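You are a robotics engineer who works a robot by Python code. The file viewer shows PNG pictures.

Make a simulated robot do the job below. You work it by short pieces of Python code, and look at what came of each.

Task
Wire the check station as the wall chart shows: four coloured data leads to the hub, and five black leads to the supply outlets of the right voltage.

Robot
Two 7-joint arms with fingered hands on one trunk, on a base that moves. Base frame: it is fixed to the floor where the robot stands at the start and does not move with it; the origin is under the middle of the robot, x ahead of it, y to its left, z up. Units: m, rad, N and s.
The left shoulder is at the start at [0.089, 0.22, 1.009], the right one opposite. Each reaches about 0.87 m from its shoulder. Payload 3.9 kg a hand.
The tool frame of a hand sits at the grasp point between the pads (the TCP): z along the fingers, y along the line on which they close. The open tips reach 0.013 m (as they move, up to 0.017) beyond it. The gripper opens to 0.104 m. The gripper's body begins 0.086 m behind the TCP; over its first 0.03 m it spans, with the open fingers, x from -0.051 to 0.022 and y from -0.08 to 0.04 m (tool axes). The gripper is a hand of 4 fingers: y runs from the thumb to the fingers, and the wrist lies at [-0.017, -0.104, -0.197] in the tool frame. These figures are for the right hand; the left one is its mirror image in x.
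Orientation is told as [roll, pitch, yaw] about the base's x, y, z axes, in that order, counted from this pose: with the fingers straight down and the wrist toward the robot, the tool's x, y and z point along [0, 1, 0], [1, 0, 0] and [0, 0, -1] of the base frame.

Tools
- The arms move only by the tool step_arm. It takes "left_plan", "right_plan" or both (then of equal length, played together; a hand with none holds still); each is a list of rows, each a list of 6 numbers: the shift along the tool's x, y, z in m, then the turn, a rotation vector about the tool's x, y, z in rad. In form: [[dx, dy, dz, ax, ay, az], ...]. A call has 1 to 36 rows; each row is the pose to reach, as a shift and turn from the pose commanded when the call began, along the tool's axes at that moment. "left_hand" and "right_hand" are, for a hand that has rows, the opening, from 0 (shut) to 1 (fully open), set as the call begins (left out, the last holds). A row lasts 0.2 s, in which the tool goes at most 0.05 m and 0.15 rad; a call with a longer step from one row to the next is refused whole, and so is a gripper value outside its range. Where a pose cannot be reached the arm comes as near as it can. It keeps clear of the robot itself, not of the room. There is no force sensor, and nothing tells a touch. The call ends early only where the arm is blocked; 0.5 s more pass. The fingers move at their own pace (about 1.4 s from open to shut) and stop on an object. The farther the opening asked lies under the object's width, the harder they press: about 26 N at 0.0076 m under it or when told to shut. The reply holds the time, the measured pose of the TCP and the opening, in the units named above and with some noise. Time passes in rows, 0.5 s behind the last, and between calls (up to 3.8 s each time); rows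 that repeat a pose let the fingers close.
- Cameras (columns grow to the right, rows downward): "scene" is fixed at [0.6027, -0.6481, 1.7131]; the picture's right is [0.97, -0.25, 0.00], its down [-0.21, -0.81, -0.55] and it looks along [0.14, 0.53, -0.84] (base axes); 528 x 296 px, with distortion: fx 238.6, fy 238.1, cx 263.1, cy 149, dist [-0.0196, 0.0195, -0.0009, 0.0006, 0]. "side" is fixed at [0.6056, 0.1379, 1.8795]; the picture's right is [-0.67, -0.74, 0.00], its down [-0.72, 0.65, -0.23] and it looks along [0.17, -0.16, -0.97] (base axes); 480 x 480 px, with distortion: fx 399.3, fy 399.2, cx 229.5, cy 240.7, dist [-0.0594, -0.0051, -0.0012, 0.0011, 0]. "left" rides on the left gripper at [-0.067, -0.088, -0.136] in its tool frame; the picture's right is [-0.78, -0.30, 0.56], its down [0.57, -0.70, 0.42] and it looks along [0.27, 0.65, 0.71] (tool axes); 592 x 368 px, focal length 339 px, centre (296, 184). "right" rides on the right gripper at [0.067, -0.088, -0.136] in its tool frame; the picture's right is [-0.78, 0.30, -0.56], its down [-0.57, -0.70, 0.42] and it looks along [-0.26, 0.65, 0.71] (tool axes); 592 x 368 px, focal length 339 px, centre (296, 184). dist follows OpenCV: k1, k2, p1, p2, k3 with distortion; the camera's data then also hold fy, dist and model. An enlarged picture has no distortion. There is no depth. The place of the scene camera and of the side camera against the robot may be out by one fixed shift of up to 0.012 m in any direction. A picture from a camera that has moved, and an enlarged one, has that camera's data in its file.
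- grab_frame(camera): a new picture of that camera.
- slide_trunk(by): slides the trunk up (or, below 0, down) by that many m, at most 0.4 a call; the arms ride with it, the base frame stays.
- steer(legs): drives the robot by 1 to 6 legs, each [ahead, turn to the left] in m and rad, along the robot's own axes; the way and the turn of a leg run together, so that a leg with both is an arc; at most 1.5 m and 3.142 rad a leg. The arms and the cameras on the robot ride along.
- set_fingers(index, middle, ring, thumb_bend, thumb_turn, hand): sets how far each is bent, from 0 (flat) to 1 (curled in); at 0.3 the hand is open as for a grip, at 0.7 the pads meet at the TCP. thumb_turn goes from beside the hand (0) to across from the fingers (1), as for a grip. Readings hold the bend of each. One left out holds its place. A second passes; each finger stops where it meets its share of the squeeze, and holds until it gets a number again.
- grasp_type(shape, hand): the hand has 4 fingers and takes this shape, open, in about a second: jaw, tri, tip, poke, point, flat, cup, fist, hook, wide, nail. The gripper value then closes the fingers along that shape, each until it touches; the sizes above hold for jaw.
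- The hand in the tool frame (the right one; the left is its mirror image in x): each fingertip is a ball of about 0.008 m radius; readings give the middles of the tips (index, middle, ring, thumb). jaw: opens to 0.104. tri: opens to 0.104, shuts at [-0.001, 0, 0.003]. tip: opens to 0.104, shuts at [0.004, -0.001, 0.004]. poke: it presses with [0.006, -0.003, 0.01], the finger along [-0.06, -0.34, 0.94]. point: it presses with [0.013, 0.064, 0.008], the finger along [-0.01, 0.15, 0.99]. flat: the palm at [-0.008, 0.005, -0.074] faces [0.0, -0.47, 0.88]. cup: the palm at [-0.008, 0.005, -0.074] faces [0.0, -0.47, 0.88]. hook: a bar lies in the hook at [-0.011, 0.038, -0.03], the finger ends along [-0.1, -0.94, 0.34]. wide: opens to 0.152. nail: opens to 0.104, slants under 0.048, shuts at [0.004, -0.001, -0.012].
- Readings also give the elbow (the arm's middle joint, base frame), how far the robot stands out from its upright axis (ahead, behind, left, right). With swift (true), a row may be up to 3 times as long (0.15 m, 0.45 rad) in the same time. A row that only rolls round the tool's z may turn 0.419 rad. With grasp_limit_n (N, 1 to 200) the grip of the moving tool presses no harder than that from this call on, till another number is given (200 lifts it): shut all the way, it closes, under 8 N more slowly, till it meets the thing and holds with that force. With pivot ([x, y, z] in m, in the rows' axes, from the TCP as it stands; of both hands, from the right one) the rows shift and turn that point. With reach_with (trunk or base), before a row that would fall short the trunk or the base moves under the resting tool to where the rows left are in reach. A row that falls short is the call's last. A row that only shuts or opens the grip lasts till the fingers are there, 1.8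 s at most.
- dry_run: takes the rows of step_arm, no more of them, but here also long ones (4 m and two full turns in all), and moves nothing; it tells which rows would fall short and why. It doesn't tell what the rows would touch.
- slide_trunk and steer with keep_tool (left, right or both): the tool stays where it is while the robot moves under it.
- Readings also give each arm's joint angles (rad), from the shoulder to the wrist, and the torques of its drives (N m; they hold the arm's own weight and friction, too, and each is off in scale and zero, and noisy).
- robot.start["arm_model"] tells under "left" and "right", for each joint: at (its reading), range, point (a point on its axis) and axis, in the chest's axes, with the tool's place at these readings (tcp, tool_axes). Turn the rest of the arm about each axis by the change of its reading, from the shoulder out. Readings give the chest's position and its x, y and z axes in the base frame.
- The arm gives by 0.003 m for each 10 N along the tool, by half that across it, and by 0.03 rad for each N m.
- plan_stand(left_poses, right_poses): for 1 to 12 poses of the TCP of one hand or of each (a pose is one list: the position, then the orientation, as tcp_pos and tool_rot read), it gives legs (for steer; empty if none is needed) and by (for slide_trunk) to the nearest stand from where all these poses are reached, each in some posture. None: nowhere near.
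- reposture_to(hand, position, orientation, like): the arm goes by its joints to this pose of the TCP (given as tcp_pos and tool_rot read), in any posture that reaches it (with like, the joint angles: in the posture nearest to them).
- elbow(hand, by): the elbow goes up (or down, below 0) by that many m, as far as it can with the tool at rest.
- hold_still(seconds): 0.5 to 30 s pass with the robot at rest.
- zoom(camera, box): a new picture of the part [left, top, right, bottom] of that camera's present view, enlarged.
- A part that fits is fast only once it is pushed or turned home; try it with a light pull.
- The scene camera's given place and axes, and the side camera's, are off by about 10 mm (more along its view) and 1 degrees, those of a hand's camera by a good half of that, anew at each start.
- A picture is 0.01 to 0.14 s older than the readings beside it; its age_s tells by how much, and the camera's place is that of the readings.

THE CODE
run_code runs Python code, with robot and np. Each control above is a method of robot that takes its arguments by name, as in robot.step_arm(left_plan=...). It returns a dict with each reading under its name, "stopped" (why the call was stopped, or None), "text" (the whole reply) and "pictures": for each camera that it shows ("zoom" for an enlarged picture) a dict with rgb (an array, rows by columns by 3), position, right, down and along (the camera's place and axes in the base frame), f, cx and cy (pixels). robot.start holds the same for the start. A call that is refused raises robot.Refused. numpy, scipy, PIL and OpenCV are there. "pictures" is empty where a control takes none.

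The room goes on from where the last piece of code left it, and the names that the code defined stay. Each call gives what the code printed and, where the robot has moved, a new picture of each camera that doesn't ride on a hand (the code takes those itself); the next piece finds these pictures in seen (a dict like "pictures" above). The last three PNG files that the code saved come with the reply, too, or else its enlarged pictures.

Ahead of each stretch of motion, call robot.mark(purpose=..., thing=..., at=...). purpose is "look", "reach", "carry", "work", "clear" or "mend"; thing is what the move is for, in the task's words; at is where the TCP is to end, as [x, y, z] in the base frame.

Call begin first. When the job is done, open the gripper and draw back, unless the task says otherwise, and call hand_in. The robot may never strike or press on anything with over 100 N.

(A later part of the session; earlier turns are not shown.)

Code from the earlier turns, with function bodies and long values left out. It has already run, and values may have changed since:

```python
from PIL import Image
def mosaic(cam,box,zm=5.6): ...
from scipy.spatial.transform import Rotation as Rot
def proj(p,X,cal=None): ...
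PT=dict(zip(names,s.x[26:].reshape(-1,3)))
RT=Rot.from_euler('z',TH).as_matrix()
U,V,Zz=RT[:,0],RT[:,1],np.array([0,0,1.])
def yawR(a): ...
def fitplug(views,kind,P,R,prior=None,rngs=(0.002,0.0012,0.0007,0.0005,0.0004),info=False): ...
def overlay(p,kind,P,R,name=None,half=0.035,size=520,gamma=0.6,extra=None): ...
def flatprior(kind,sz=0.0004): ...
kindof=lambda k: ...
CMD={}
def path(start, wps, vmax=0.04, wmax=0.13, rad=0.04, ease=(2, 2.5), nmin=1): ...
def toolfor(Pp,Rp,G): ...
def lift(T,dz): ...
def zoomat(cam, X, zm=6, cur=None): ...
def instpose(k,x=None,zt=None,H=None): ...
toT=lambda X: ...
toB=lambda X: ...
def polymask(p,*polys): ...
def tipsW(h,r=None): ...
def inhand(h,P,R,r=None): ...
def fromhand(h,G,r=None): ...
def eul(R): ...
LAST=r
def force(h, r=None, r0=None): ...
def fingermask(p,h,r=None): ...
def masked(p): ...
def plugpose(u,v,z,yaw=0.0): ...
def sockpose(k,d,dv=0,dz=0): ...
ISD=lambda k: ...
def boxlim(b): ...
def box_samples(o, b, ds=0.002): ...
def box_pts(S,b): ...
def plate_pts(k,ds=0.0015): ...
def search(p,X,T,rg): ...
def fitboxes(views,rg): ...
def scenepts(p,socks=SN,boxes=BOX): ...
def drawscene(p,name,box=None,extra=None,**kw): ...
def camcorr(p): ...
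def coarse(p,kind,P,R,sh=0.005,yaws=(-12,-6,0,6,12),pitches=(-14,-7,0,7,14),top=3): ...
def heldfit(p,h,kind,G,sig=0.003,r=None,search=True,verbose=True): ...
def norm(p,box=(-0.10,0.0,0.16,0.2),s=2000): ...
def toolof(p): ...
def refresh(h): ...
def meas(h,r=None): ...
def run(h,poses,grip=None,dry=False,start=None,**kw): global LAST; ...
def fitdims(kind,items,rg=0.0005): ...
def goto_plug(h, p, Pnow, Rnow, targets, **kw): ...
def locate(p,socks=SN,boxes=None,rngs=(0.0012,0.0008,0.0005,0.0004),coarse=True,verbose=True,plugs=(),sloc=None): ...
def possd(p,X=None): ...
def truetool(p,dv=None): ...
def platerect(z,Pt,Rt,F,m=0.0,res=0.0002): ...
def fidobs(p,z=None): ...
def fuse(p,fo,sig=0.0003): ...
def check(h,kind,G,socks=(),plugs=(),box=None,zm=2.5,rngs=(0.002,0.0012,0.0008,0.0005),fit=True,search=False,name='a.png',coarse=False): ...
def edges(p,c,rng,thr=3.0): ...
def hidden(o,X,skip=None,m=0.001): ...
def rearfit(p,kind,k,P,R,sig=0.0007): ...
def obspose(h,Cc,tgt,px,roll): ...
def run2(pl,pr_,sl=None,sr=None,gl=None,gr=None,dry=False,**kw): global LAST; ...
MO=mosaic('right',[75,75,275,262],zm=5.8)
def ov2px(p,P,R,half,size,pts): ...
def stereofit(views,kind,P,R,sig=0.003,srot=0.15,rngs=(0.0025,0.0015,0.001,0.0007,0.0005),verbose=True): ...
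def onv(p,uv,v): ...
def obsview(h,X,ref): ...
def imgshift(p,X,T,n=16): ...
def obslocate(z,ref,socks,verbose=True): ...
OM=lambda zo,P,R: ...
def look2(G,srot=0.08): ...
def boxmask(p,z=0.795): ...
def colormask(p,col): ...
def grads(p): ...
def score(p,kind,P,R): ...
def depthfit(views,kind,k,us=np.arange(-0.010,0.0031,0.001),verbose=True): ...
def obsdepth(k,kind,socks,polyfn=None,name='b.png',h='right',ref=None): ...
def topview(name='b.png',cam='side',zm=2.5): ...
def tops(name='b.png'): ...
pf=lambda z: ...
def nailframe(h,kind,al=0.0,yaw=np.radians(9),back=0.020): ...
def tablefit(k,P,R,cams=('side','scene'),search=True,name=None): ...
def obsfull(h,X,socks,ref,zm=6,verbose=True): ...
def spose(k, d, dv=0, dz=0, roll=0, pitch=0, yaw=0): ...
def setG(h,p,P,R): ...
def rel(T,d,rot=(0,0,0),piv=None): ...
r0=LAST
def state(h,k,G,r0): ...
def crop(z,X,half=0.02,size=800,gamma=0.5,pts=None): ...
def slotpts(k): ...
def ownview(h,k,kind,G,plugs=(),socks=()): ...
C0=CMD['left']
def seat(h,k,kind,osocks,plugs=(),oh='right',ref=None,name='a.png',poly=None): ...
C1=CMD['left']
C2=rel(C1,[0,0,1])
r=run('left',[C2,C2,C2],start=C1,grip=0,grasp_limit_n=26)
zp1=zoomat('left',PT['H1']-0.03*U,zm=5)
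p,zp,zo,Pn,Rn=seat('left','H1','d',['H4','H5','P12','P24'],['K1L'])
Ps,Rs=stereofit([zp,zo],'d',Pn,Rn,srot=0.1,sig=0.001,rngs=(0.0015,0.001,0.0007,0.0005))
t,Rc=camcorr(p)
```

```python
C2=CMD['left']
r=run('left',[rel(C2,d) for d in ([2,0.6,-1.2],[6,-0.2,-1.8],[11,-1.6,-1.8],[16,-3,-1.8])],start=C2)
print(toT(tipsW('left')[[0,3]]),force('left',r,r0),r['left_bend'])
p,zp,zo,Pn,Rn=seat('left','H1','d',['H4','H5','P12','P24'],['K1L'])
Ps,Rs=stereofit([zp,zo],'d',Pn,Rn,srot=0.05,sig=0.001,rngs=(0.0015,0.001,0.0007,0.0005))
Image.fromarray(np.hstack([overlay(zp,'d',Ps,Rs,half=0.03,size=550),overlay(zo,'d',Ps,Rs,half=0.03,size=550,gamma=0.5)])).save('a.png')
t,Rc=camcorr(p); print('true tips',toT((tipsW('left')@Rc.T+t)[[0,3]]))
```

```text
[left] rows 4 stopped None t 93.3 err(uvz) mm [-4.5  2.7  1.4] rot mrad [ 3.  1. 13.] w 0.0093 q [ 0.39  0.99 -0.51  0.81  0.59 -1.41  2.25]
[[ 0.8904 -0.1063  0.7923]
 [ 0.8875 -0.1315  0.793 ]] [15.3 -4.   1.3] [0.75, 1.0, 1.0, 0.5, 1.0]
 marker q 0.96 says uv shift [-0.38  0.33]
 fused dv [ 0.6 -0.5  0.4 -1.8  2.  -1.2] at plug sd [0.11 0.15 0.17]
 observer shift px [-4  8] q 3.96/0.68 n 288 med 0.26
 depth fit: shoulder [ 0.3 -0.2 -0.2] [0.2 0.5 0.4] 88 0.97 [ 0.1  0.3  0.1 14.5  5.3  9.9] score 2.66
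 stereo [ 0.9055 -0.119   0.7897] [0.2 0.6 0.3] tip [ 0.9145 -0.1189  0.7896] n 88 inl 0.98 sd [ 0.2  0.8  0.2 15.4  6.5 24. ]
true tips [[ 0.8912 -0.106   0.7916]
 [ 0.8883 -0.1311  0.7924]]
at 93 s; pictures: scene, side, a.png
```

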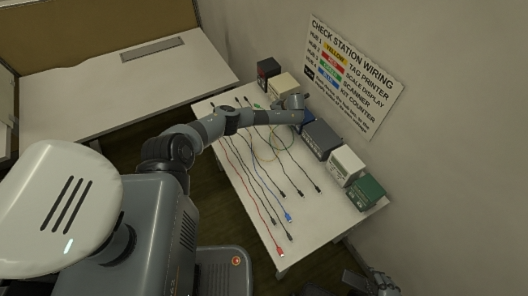

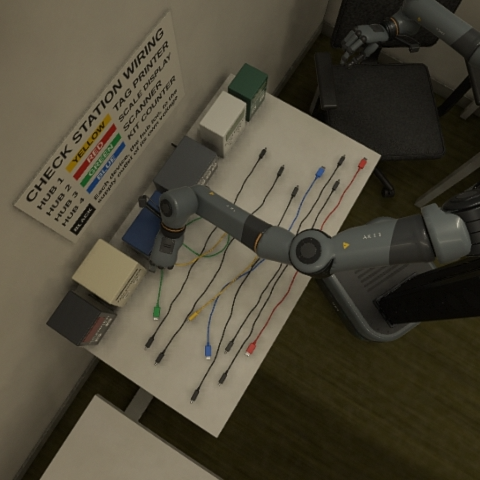

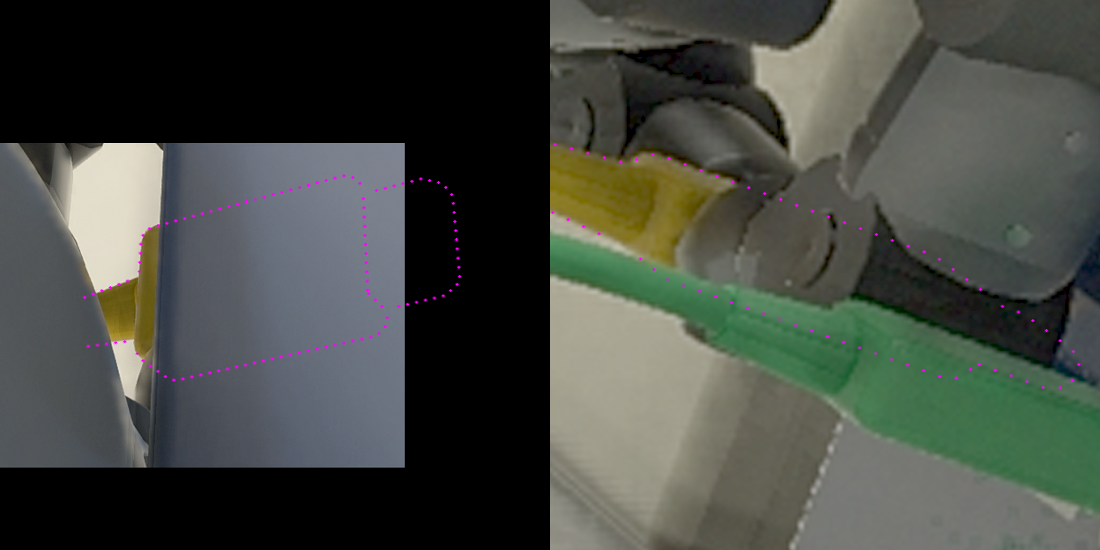

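```python
C3=CMD['left']
r=run('left',[rel(C3,d) for d in ([-5,1.3,0],[-10,2.8,0],[-13.5,3.5,0])],start=C3)
print(toT(tipsW('left')[[0,3]]),force('left',r,r0),r['left_bend'])
p,zp,zo,Pn,Rn=seat('left','H1','d',['H4','H5','P12','P24'],['K1L'])
```

```text
[left] rows 3 stopped None t 94.6 err(uvz) mm [ 5.7 -0.5  2. ] rot mrad [-3. -4. -1.] w 0.0092 q [ 0.32  1.04 -0.51  0.92  0.63 -1.42  2.28]
[[ 0.8869 -0.1066  0.7917]
 [ 0.886  -0.1315  0.792 ]] [-8.2 -0.5  0.6] [0.75, 1.0, 1.0, 0.5, 1.0]
 marker q 0.96 says uv shift [-0.41  0.34]
 fused dv [ 1.   0.3  0.5  0.1  1.7 -0.6] at plug sd [0.11 0.15 0.16]
 observer shift px [-7  4] q 3.97/0.67 n 288 med 0.28
 depth fit: shoulder [ 0.  -0.2 -0.2] [0.1 0.2 0.9] 74 0.96 [ 0.1  0.3  0.1 18.5  5.9  9.6] score 2.51
at 95 s; pictures: scene, side, a.png
```

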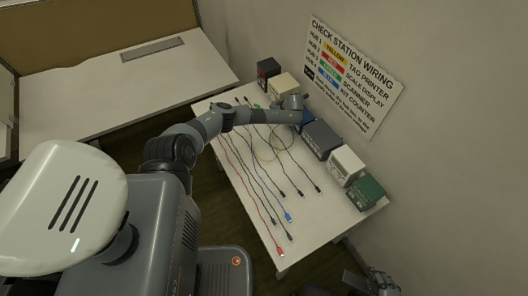

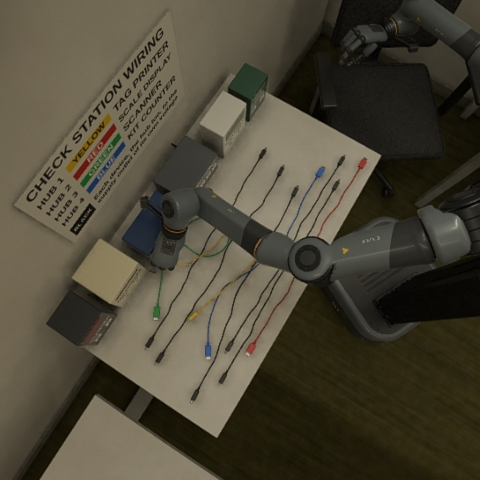

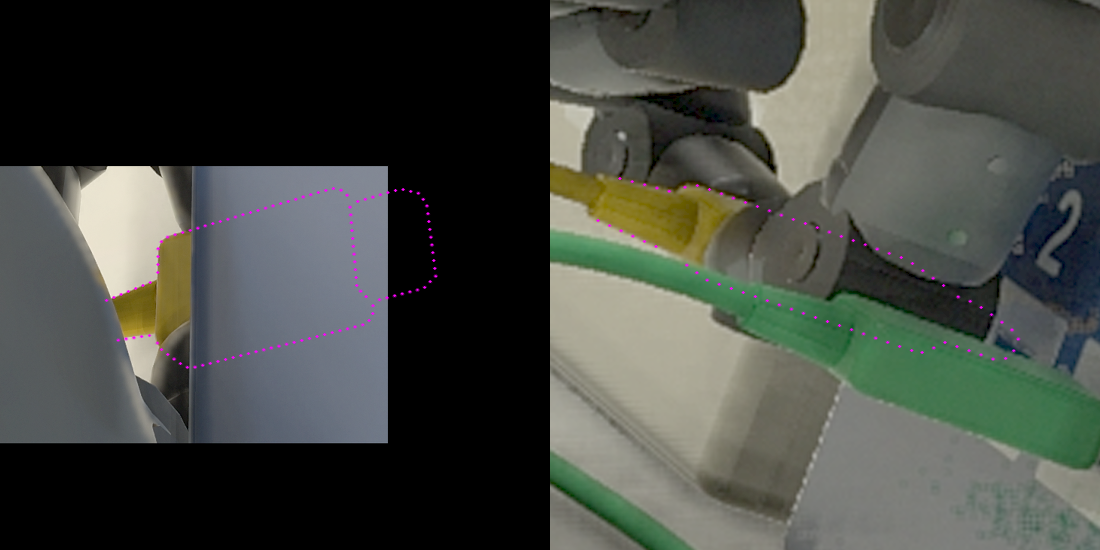

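```python
C4=CMD['left']
robot.mark(purpose='clear',thing='yellow data lead',at=[float(x) for x in rel(C4,[-22,0,32])[0]])
r=run('left',[rel(C4,d) for d in ([2,0,0],[2,0,0.5],[0,0,7],[-6,0,18],[-15,0,28],[-22,0,32])],start=C4,grip=0.26)
zo=obsfull('right',PT['H1']-0.005*U-0.005*Zz,['H4','H5','P12','P24'],MO)
p=mosaic('left',[195,0,592,368],zm=2.5); fingermask(p,'left'); locate(p,socks=[],coarse=False,rngs=(0.002,0.0012,0.0008,0.0005),plugs=['K1L']); fuse(p,fidobs(p))
ims=[]
for k in('H1','H3'):
    zp=zoomat('left',PT[k]-0.03*U,zm=5); zp['dv']=p['dv']; fingermask(zp,'left'); boxmask(zp)
    Pn,Rn=depthfit([zp,zo],'d',k); ims.append(np.hstack([overlay(zp,'d',Pn,Rn,half=0.035,size=500),overlay(zo,'d',Pn,Rn,half=0.035,size=500,gamma=0.5)]))
Image.fromarray(np.vstack(ims)).save('a.png'); Image.fromarray(crop(zo,PT['H2']-0.01*U,0.03,900)).save('b.png')
```

```text
[left] rows 6 stopped None t 96.3 err(uvz) mm [ 3.  -2.   0.8] rot mrad [ 2. -3.  4.] w 0.0282 q [ 0.15  1.15 -0.39  1.19  0.66 -1.53  2.34]
 observer shift px [-5  6] q 3.98/0.69 n 288 med 0.25
 locate n 188 med 0.30 dv [-0.3 -1.2  1.1 -1.   2.   0. ] sd [0.3 0.3 0.8 1.5 1.3 1.6] | at plug (uvz) [0.17 0.56 0.63]
 marker q 0.96 says uv shift [-0.08  0.32]
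 fused dv [-0.2 -1.2  1.5 -0.9  1.6  0.2] at plug sd [0.1  0.27 0.35]
 depth fit: shoulder [-0.1  0.  -0.1] [ 0.7  1.2 -1.7] 191 0.95 [ 0.1  0.1  0.1 14.1  4.6  3.6] score 5.34
 depth fit: shoulder [-0.7 -0.4  0.4] [-0.7  1.3 -0.5] 177 0.97 [0.1 0.1 0.1 9.1 4.6 2.8] score 4.51
at 96 s; pictures: scene, side, a.png, b.png
```

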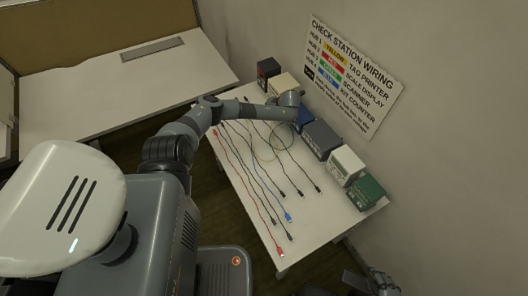

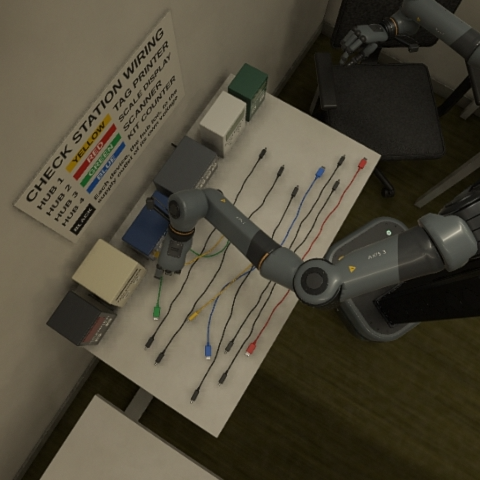

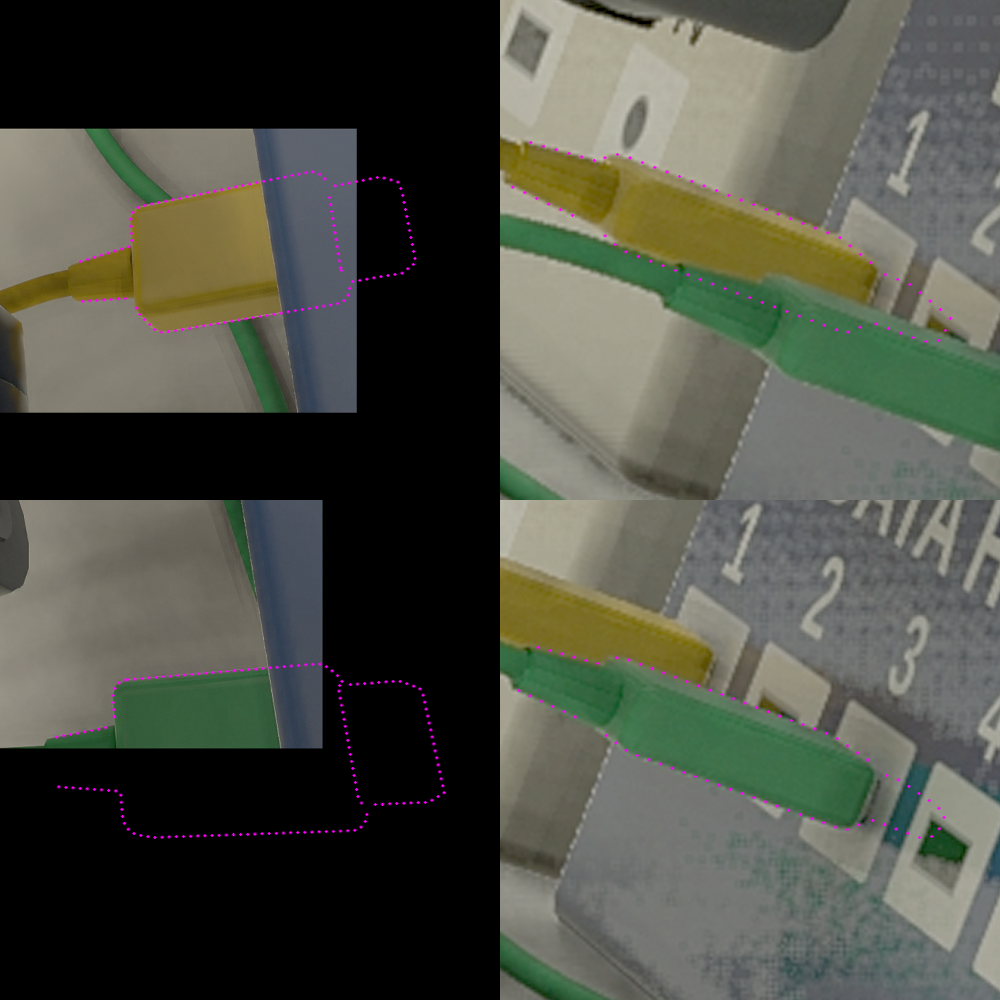

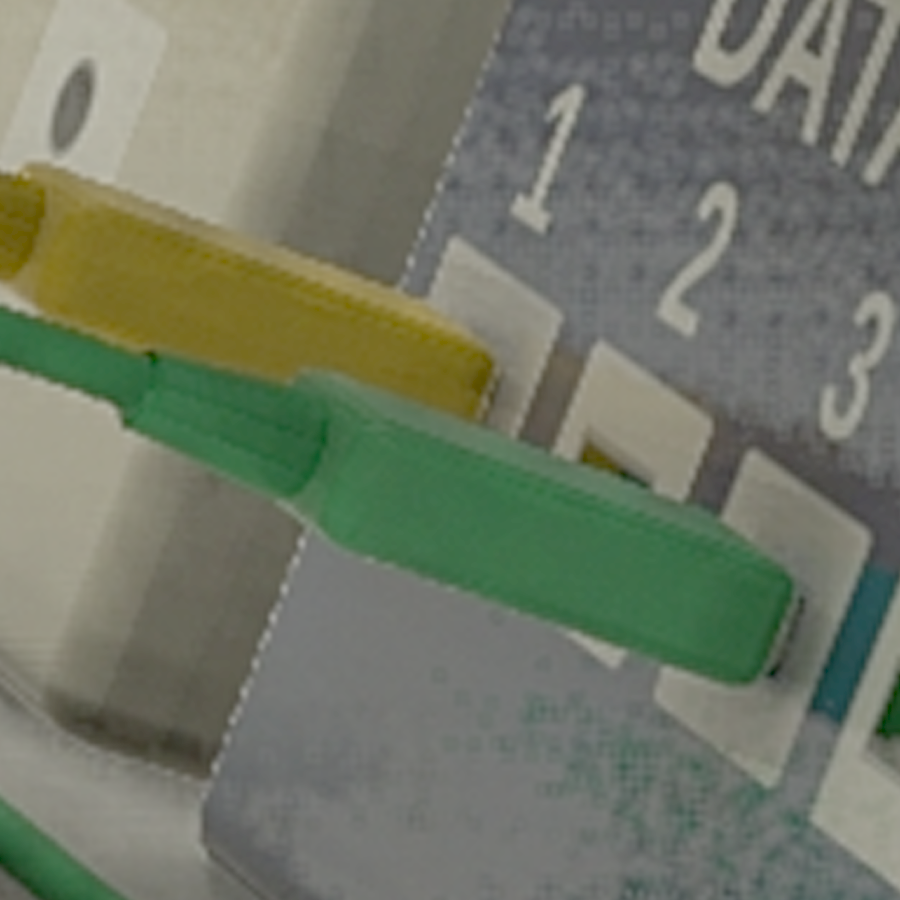

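```python
def hoverplan(h,k,P,R,al=8,back=0.022,yaw=7,hz=0.022):
    kind=kindof(k); G=nailframe(h,kind,np.radians(al),np.radians(yaw),back); Tg=toolfor(P,R,G); return G,Tg,lift(Tg,hz)
PK,RK=tablefit('K1R',*instpose('K1R'),name='a.png')
G,Tg,Th=hoverplan('left','K1R',PK,RK)
cur=meas('left')
W1=toolfor(*plugpose(0.83,-0.20,0.85,-20),G); W2=toolfor(*plugpose(0.80,-0.50,0.83,-80),G)
ps=path(cur,[W1,W2,lift(Th,0.015),Th],vmax=0.042,wmax=0.14,rad=0.08)
d=run('left',ps,dry=True); print(len(ps),d['text'][:300])
tops('b.png')
```

```text
K1R on table [ 0.814  -0.5642  0.7555] [  0.1  -0.  -87.8] 147 / 163 inl 1.00
16 every row is in reach
left fingertips at the last pose, as now bent (base frame): [[0.95, -0.303, 0.782], [0.917, -0.29, 0.813], [0.906, -0.274, 0.819], [0.907, -0.312, 0.783]]
at 96 s; pictures: scene, side, a.png, b.png
```

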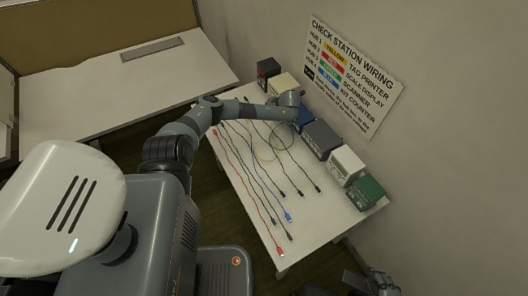

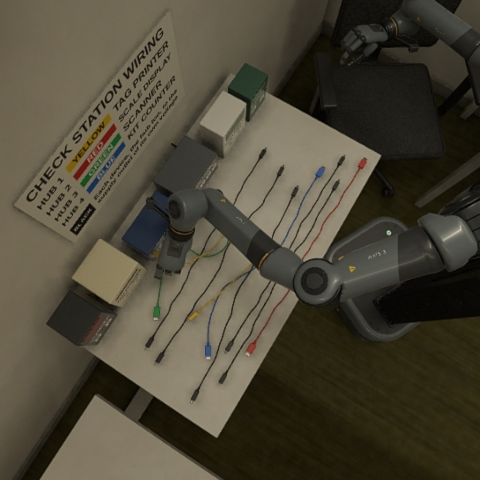

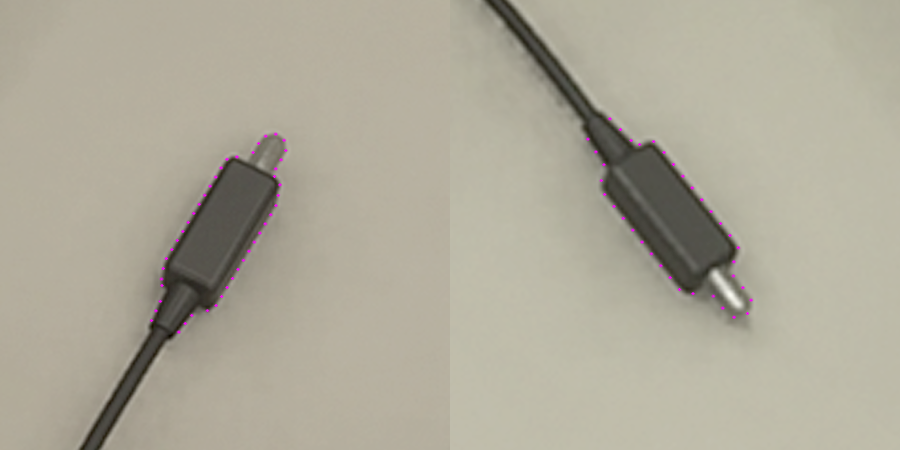

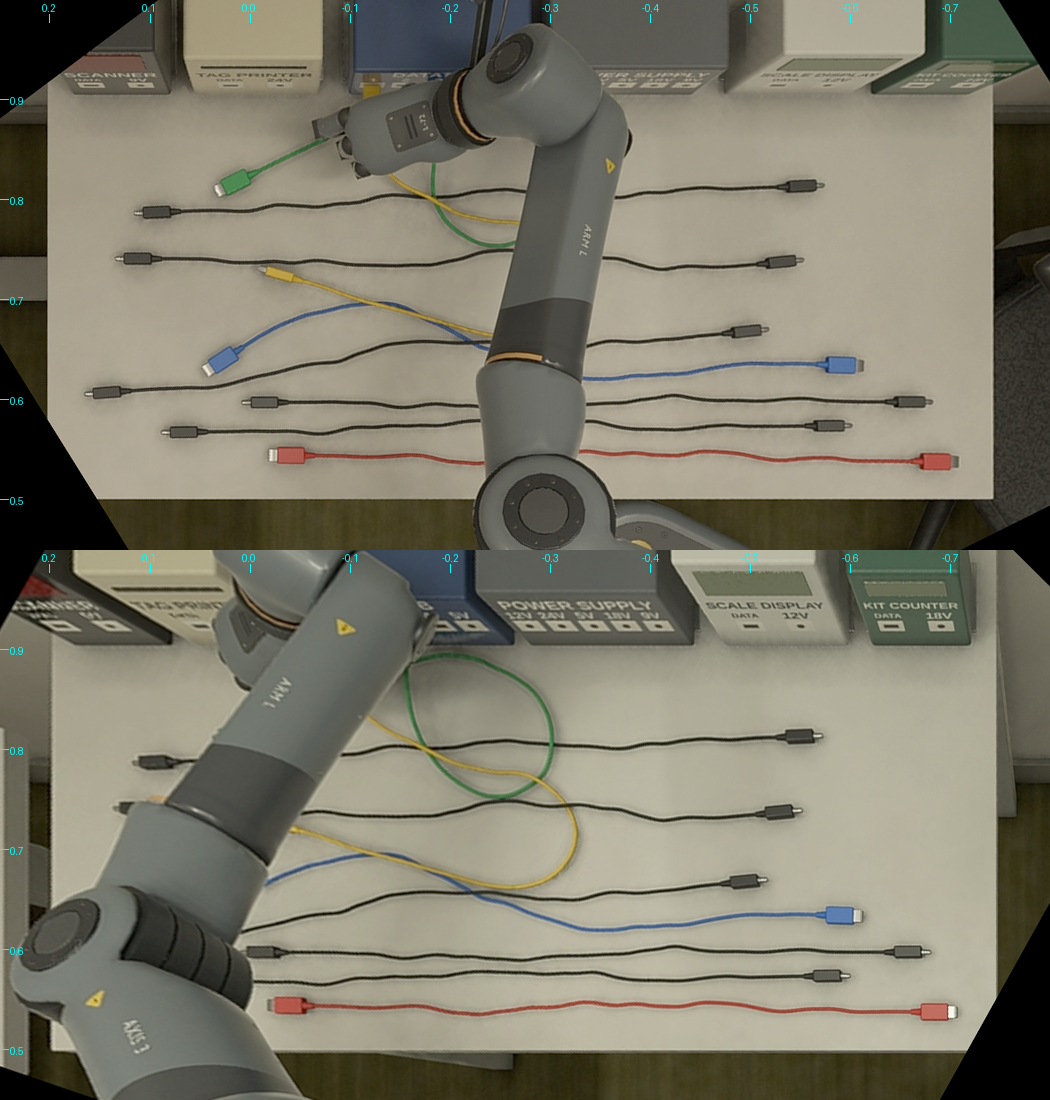

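```python
robot.mark(purpose='reach',thing='black lead for the scanner (9 V)',at=[float(x) for x in Tg[0]])
r=run('left',ps,grip=0.22)
def hoverfit(h,k,P0,R0,name='a.png'):
    kind=kindof(k); zp=zoomat(h,P0-0.01*R0[:,0],zm=5); fingermask(zp,h)
    s,P,R=coarse(zp,kind,P0,R0,yaws=(-6,-3,0,3,6),pitches=(0,))[0]
    P,R,inf=fitplug([zp],kind,P,R,flatprior(kind,0.001),rngs=(0.0015,0.001,0.0006,0.0004),info=True)
    print(' as read',toT(P),eul(R),'diff',np.round(toT(P-P0)*1e3,1),inf['n'],'/',inf['tot'],'inl %.2f'%inf['inl'])
    if name: overlay(zp,kind,P,R,name,half=0.03,size=600)
    return P,yawR(np.arctan2(R[1,0],R[0,0]))
Pr,Rr=hoverfit('left','K1R',PK,RK)
```

```text
[left] rows 16 stopped None t 100.0 err(uvz) mm [-1.2 -0.7  1.4] rot mrad [-3. -2.  2.] w 0.0222 q [ 0.18  1.01 -0.78  1.82  0.18 -1.04  1.66]
 as read [ 0.8135 -0.564   0.7548] [  0.4   0.  -88. ] diff [-0.5  0.3 -0.8] 163 / 213 inl 0.98
at 100 s; pictures: scene, side, a.png
```

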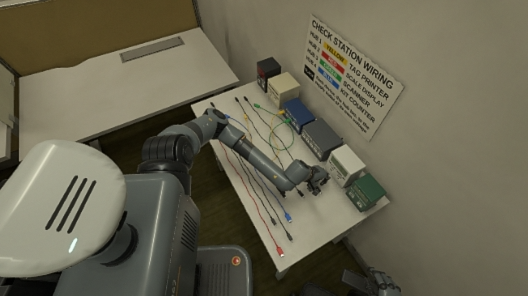

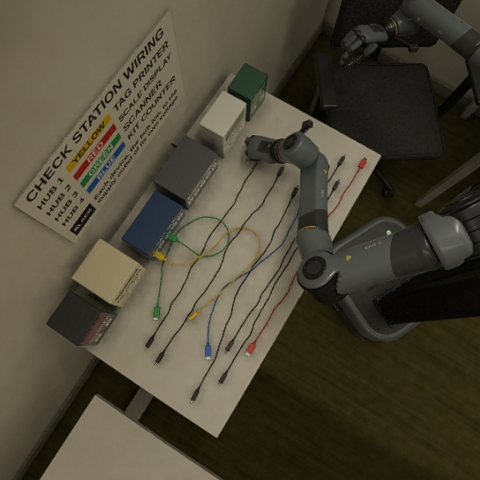

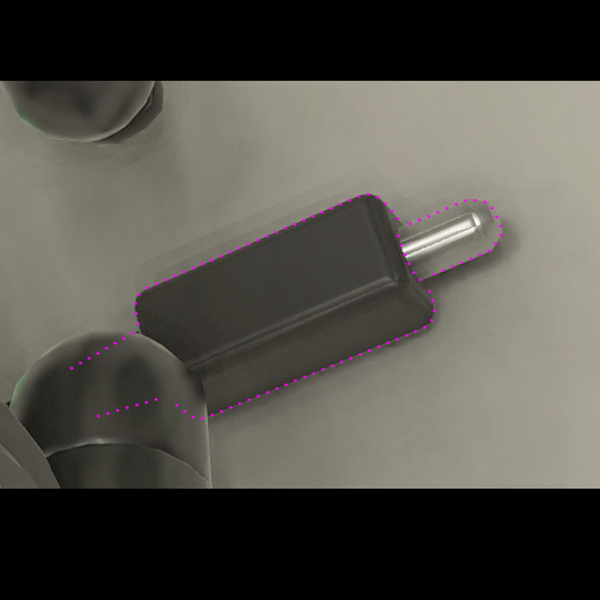

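```python
def descend(h,Pr,Rr,G,dz=-0.002):
    Tg=toolfor(Pr,Rr,G); r0=LAST
    r=run(h,path(meas(h),[lift(Tg,dz)],vmax=0.012,ease=(1,2)))
    print(' F',force(h,r,r0),'tips',toT(tipsW(h)[[0,3]])); return Tg
def shutlift(h,thing,at,lim=5):
    C=CMD[h]; r=run(h,[C],grip=0,start=C,grasp_limit_n=lim)
    robot.mark(purpose='carry',thing=thing,at=[float(x) for x in at])
    return run(h,[lift(C,d) for d in (0.004,0.011,0.019,0.027,0.034)],start=C)
Tg=descend('left',Pr,Rr,G)
tz=tipsW('left')[[0,3],2]
if tz.max()<0.7605:
    shutlift('left','black lead for the scanner (9 V)',toolfor(*sockpose('P9',0),G)[0])
    p,zp,P,R,G1=check('left','k',G,socks=['DD','D12','CD','C18'],search=True,coarse=True); print(G1[0])
```

```text
[left] rows 4 stopped None t 101.1 err(uvz) mm [ 2.6 -0.9  1.8] rot mrad [-2. -1. -2.] w 0.0223 q [ 0.2   0.98 -0.83  1.74  0.16 -0.99  1.67]
 F [ 1.4 -0.8 -4.7] tips [[ 0.8362 -0.5445  0.7582]
 [ 0.7971 -0.5422  0.7588]]
[left] rows 1 stopped None t 101.8 err(uvz) mm [ 2.5 -1.   1.8] rot mrad [-2. -1. -2.] w 0.0123 q [ 0.2   0.98 -0.83  1.74  0.16 -0.99  1.67]
[left] rows 5 stopped None t 103.2 err(uvz) mm [-0.4 -0.1  1.9] rot mrad [-1.  1. -1.] w 0.0075 q [ 0.19  1.04 -0.78  1.85  0.21 -1.05  1.65]
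 coarse [('D12', 0.99), ('CD', 0.99)] [ 0.  -0.2  0.3  0.1 -0.2  0.3]
 locate n 177 med 0.41 dv [ 0.2  0.1  0.   0.3 -1.  -0. ] sd [0.4 0.5 0.2 2.2 1.6 1.1] | at plug (uvz) [0.14 0.13 0.23]
 marker q 0.83 says uv shift [1.37 0.75]
 fused dv [-0.7 -0.6  0.1 -2.2  2.7  1.5] at plug sd [0.12 0.11 0.19]
 plug true [ 0.8092 -0.5636  0.7885] [  1.    0.  -95.4] n 142 / 205 inl 1.00 sd [ 0.3  0.2  0.6 25.3 12.5  7.5] | shift in hand [-0.4 -4.1 -0.4] [ 1.3  0.1 -7.2] | read->true [0.2 0.2 0.2]
[-0.0237 -0.0082 -0.0049]
at 103 s; pictures: scene, side, a.png
```

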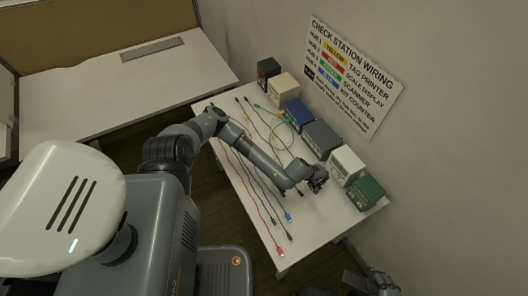

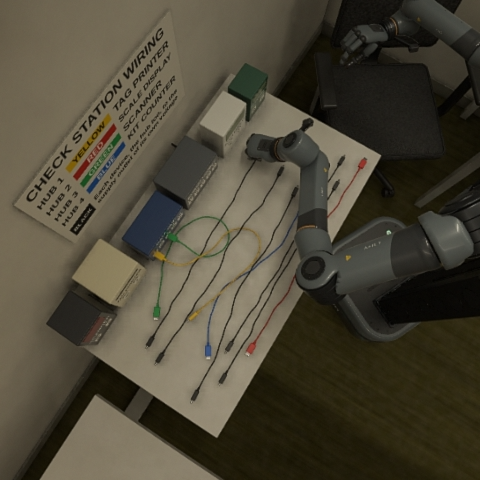

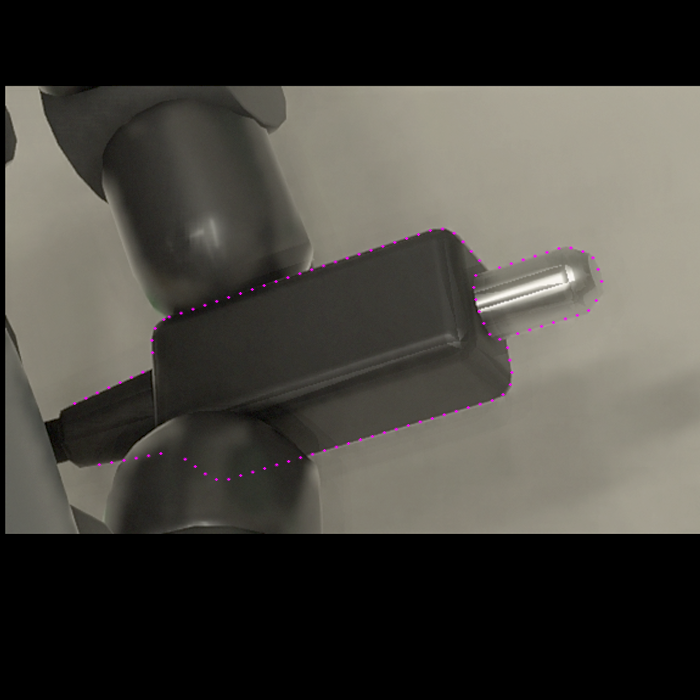

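```python
G=G1
def pp(u,v,z,yaw=0,roll=0,pitch=0): return toB([u,v,z]),RT@Rot.from_euler('xyz',[roll,pitch,yaw],degrees=True).as_matrix()
ps=path(meas('left'),[toolfor(*pp(0.785,-0.51,0.805,-55,-5),G),toolfor(*pp(0.795,-0.435,0.797,-8,-13),G),toolfor(*spose('P9',0.075,roll=-15),G)],vmax=0.03,rad=0.05)
d=run('left',ps,dry=True); print(len(ps),d['text'][:100])
r=run('left',ps,grip=0,grasp_limit_n=16)
p,zp,P,R,G1=check('left','k',G,socks=['P12','P24','P5','P18','P9'],search=True,coarse=True)
drawscene(p,'c.png')
zo=obsfull('right',P+0.035*U,['P12','P24','P5','P18','P9'],MO); 
Image.fromarray(np.hstack([overlay(zp,'k',P,R,half=0.028,size=550),overlay(zo,'k',P,R,half=0.035,size=550,gamma=0.5)])).save('a.png'); drawscene(zo,'b.png')
```

```text
16 every row is in reach
left fingertips at the last pose, as now bent (base frame): [[0.89, -0.179, 0.
[left] rows 16 stopped None t 106.9 err(uvz) mm [ 1.2  2.6 -0.4] rot mrad [ 7.  1. -6.] w 0.0066 q [ 0.16  0.72 -0.31  1.65  0.5  -1.85  2.61]
 coarse [('P5', 0.97), ('P18', 0.97), ('P9', 0.97)] [ 0.9 -0.4  0.2 -0.6  0.4 -1. ]
 locate n 251 med 0.19 dv [ 0.9 -0.5  0.3 -1.4 -1.1 -2.1] sd [0.4 0.4 0.3 2.1 1.8 1.4] | at plug (uvz) [0.07 0.09 0.35]
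 marker q 0.92 says uv shift [-0.36  0.36]
 fused dv [ 0.7 -0.6  0.4 -1.9  0.2 -2.1] at plug sd [0.07 0.08 0.34]
 plug true [ 0.8324 -0.4206  0.7895] [-15.1  -0.6  -0.7] n 142 / 205 inl 0.99 sd [ 0.3  0.1  0.8 29.  14.9  9.1] | shift in hand [ 0.2 -0.4  0.4] [-0.4 -0.4 -0.6] | read->true [ 0.7  0.3 -0.5]
 observer shift px [-6  7] q 3.98/0.55 n 354 med 0.24
at 107 s; pictures: scene, side, c.png, a.png, b.png
```

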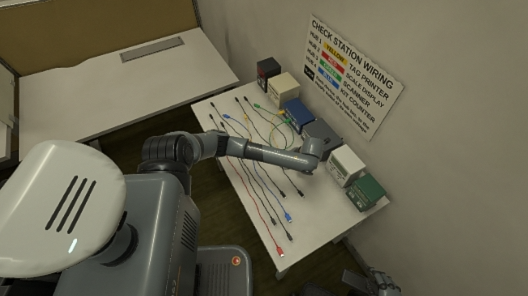

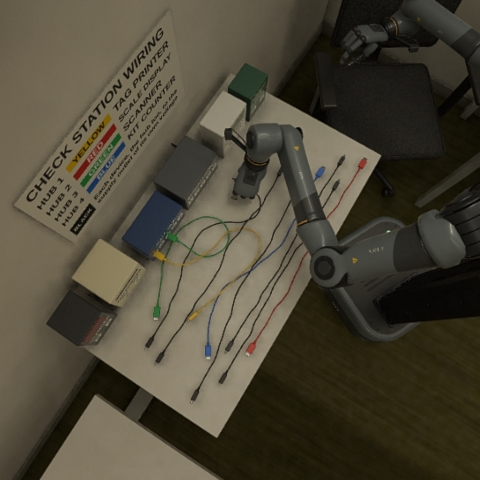

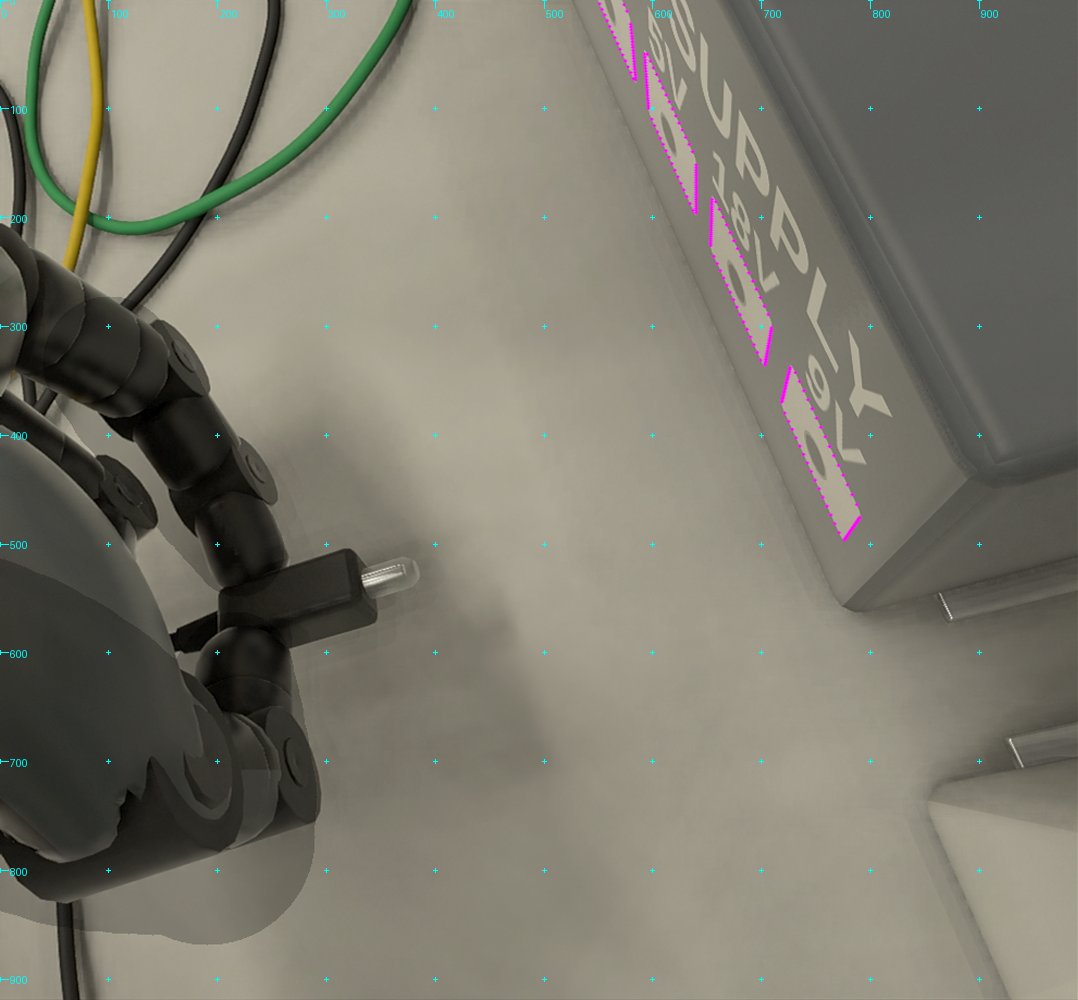

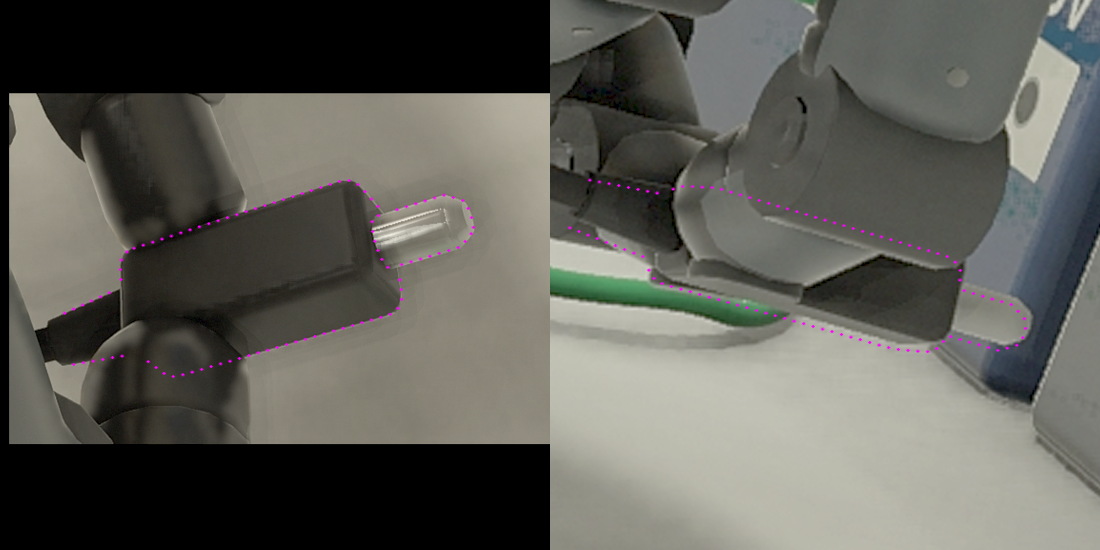

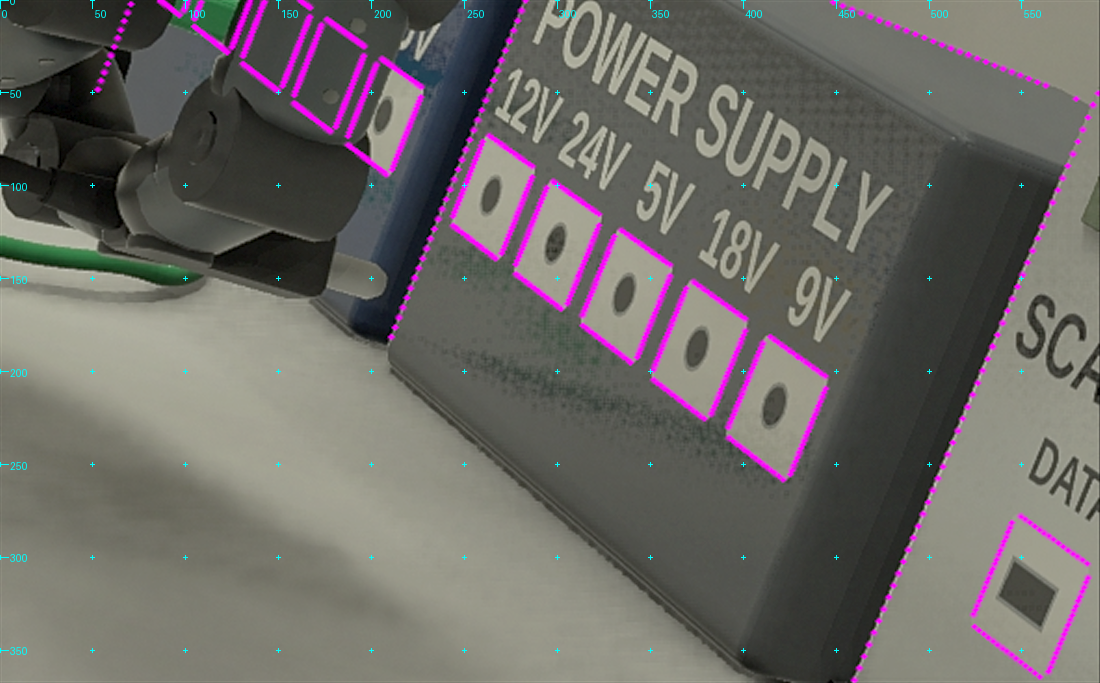

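```python
def tipmask(zo,P,R,back=0.013,top=0.0035):
    q=[(-0.06,-0.03),(-back,-0.03),(-back,top-0.001),(0.001,top),(0.001,0.04),(-0.06,0.04)]
    polymask(zo,proj(zo,np.array([P+R[:,0]*a+Zz*b for a,b in q])))
def tiperr(P,R,k): return np.round(toT(P+0.009*R[:,0]-PT[k])*1e3,1)
tipmask(zo,P,R)
Ps,Rs=stereofit([zp,zo],'k',P,R,srot=0.1,rngs=(0.002,0.0012,0.001,0.0007,0.0005)); print(tiperr(Ps,Rs,'P9'))
G=setG('left',p,Ps,Rs); print(G[0])
tg=goto_plug('left',p,Ps,Rs,[spose('P9',0.04,roll=-15),spose('P9',0.013,roll=-15)])
r=run('left',path(meas('left'),tg,vmax=0.018,ease=(1.5,3)))
def near(h,k,kind,G,osocks,plugs=(),socks=(),oh='right',ref=None,mask=True,name='a.png',srot=0.05,rngs=(0.002,0.0012,0.001,0.0007,0.0005)):
    p,zp,P,R,_=check(h,kind,G,socks=list(socks),plugs=list(plugs),fit=False,name=None); boxmask(zp)
    zo=obsfull(oh,PT[k]-0.008*U,osocks,ref or MO)
    if mask: tipmask(zo,P,R)
    Ps,Rs=stereofit([zp,zo],kind,P,R,srot=srot,sig=0.002,rngs=rngs); print(' TIP',tiperr(Ps,Rs,k),' by hand',tiperr(P,R,k))
    Image.fromarray(np.hstack([overlay(zp,kind,Ps,Rs,half=0.028,size=550),overlay(zo,kind,Ps,Rs,half=0.035,size=550,gamma=0.5,extra=slotpts(k))])).save(name)
    return p,zp,zo,Ps,Rs
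p,zp,zo,Ps,Rs=near('left','P9','k',G,['P5','P18','P9','DD'])
drawscene(p,'c.png')
```

```text
stereo [ 0.8327 -0.4208  0.7903] [-13.7  -1.4  -0.9] tip [ 0.8417 -0.421   0.7905] n 202 inl 0.96 sd [ 0.   0.   0.1 16.7  6.5  4.3]
[-63.6   1.9   0.6]
[-0.0241 -0.0091 -0.006 ]
[left] rows 6 stopped None t 108.4 err(uvz) mm [ 0.8  0.3 -2.7] rot mrad [-5. -4.  3.] w 0.0067 q [ 0.36  0.7  -0.34  1.35  0.54 -1.78  2.52]
 locate n 138 med 0.15 dv [-0.3 -1.1  0.   0.9 -0.8 -0.1] sd [0.3 0.4 0.6 2.2 2.4 1.8] | at plug (uvz) [0.17 0.08 0.66]
 marker q 0.92 says uv shift [ 0.11 -0.24]
 fused dv [-0.3 -1.  -0.1  1.2 -1.3 -0.1] at plug sd [0.16 0.08 0.44]
 plug (held as before) [ 0.8923 -0.4217  0.7883] [-15.1  -0.1   0. ]
 observer shift px [-7  6] q 1.24/0.31 n 155 med 0.50
 stereo [ 0.8924 -0.4215  0.7882] [-15.2   0.    0.5] tip [ 0.9014 -0.4214  0.7882] n 104 inl 0.99 sd [ 0.1  0.1  0.1 19.9  8.5  6.3]
 TIP [-3.8  1.5 -1.7]  by hand [-3.9  1.2 -1.6]
at 108 s; pictures: scene, side, a.png, c.png
```

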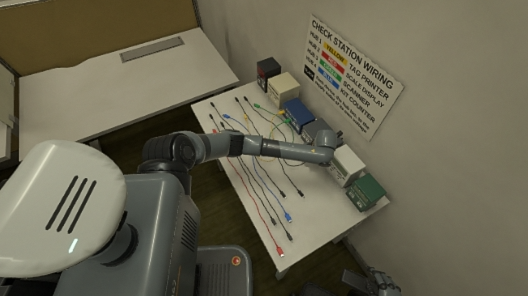

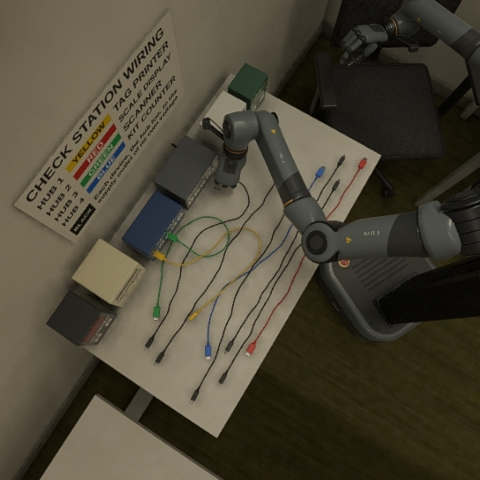

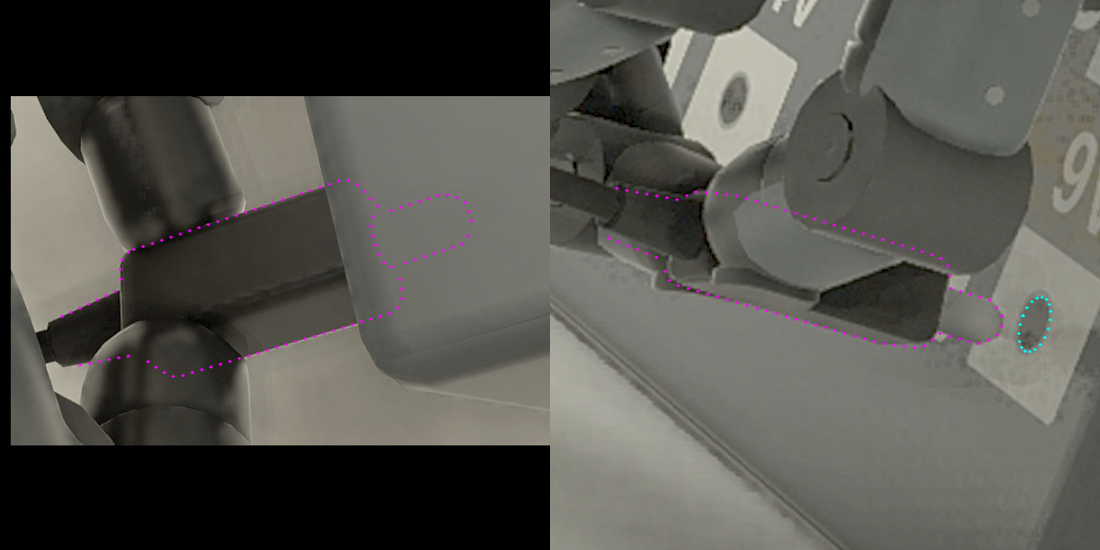

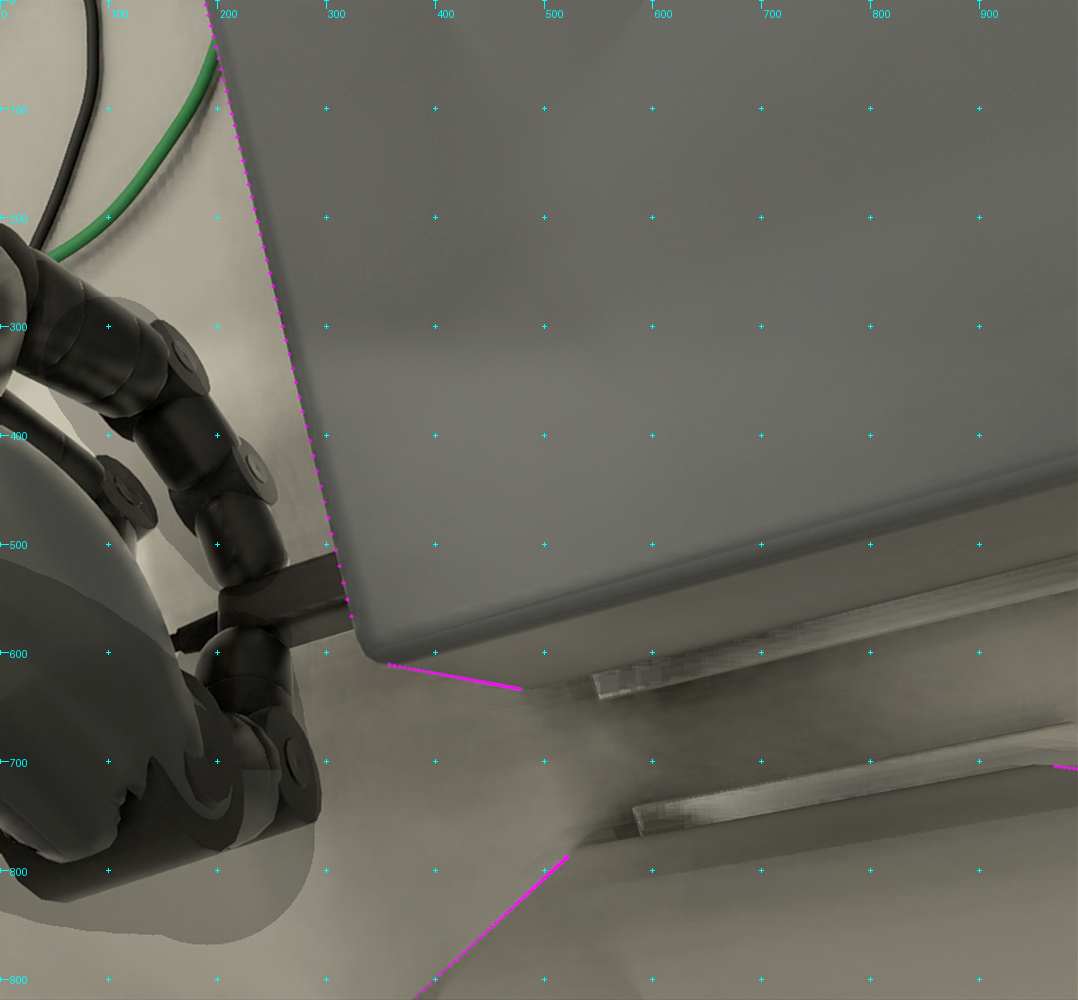

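```python
def enter(h,k,e,thing,depth=3.5,gain=(1.0,0.9)):
    C0=CMD[h]; a=-e[0]; dv=-e[1]*gain[0]; dz=-e[2]*gain[1]
    robot.mark(purpose='work',thing=thing,at=[float(x) for x in rel(C0,[a+9,dv,dz])[0]])
    return run(h,[rel(C0,[0.25*a,0.7*dv,0.7*dz]),rel(C0,[0.65*a,dv,dz]),rel(C0,[a+0.4*depth,dv,dz]),rel(C0,[a+depth,dv,dz])],start=C0)
G=setG('left',p,Ps,Rs); r0=LAST
r=enter('left','P9',tiperr(Ps,Rs,'P9'),'black lead into the 9 V outlet'); print(force('left',r,r0))
p,zp,zo,Ps,Rs=near('left','P9','k',G,['P9','DD'])
```

```text
[left] rows 4 stopped None t 109.7 err(uvz) mm [-1.2 -0.6 -0.5] rot mrad [-6. -1.  3.] w 0.0065 q [ 0.39  0.69 -0.34  1.32  0.54 -1.78  2.51]
[ 3.1 -0.2  0.3]
 locate n 156 med 0.10 dv [ 0.3 -1.9  0.9  1.2  0.1 -0.6] sd [0.3 0.4 0.6 2.  2.4 1.5] | at plug (uvz) [0.18 0.07 0.6 ]
 marker q 0.92 says uv shift [-0.65  0.2 ]
 fused dv [ 0.2 -1.7  1.4  1.5  1.7 -1.7] at plug sd [0.16 0.07 0.4 ]
 plug (held as before) [ 0.8983 -0.4229  0.7903] [-15.2  -0.    0.6]
 observer shift px [1 8] q 1.67/0.28 n 120 med 0.26
 stereo [ 0.8976 -0.4225  0.7898] [-15.1   2.1   1.7] tip [ 0.9066 -0.4223  0.7895] n 63 inl 0.97 sd [ 0.2  0.1  0.1 30.4 13.1 10.8]
 TIP [ 1.3  0.6 -0.4]  by hand [2.1 0.1 0.4]
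at 110 s; pictures: scene, side, a.png
```

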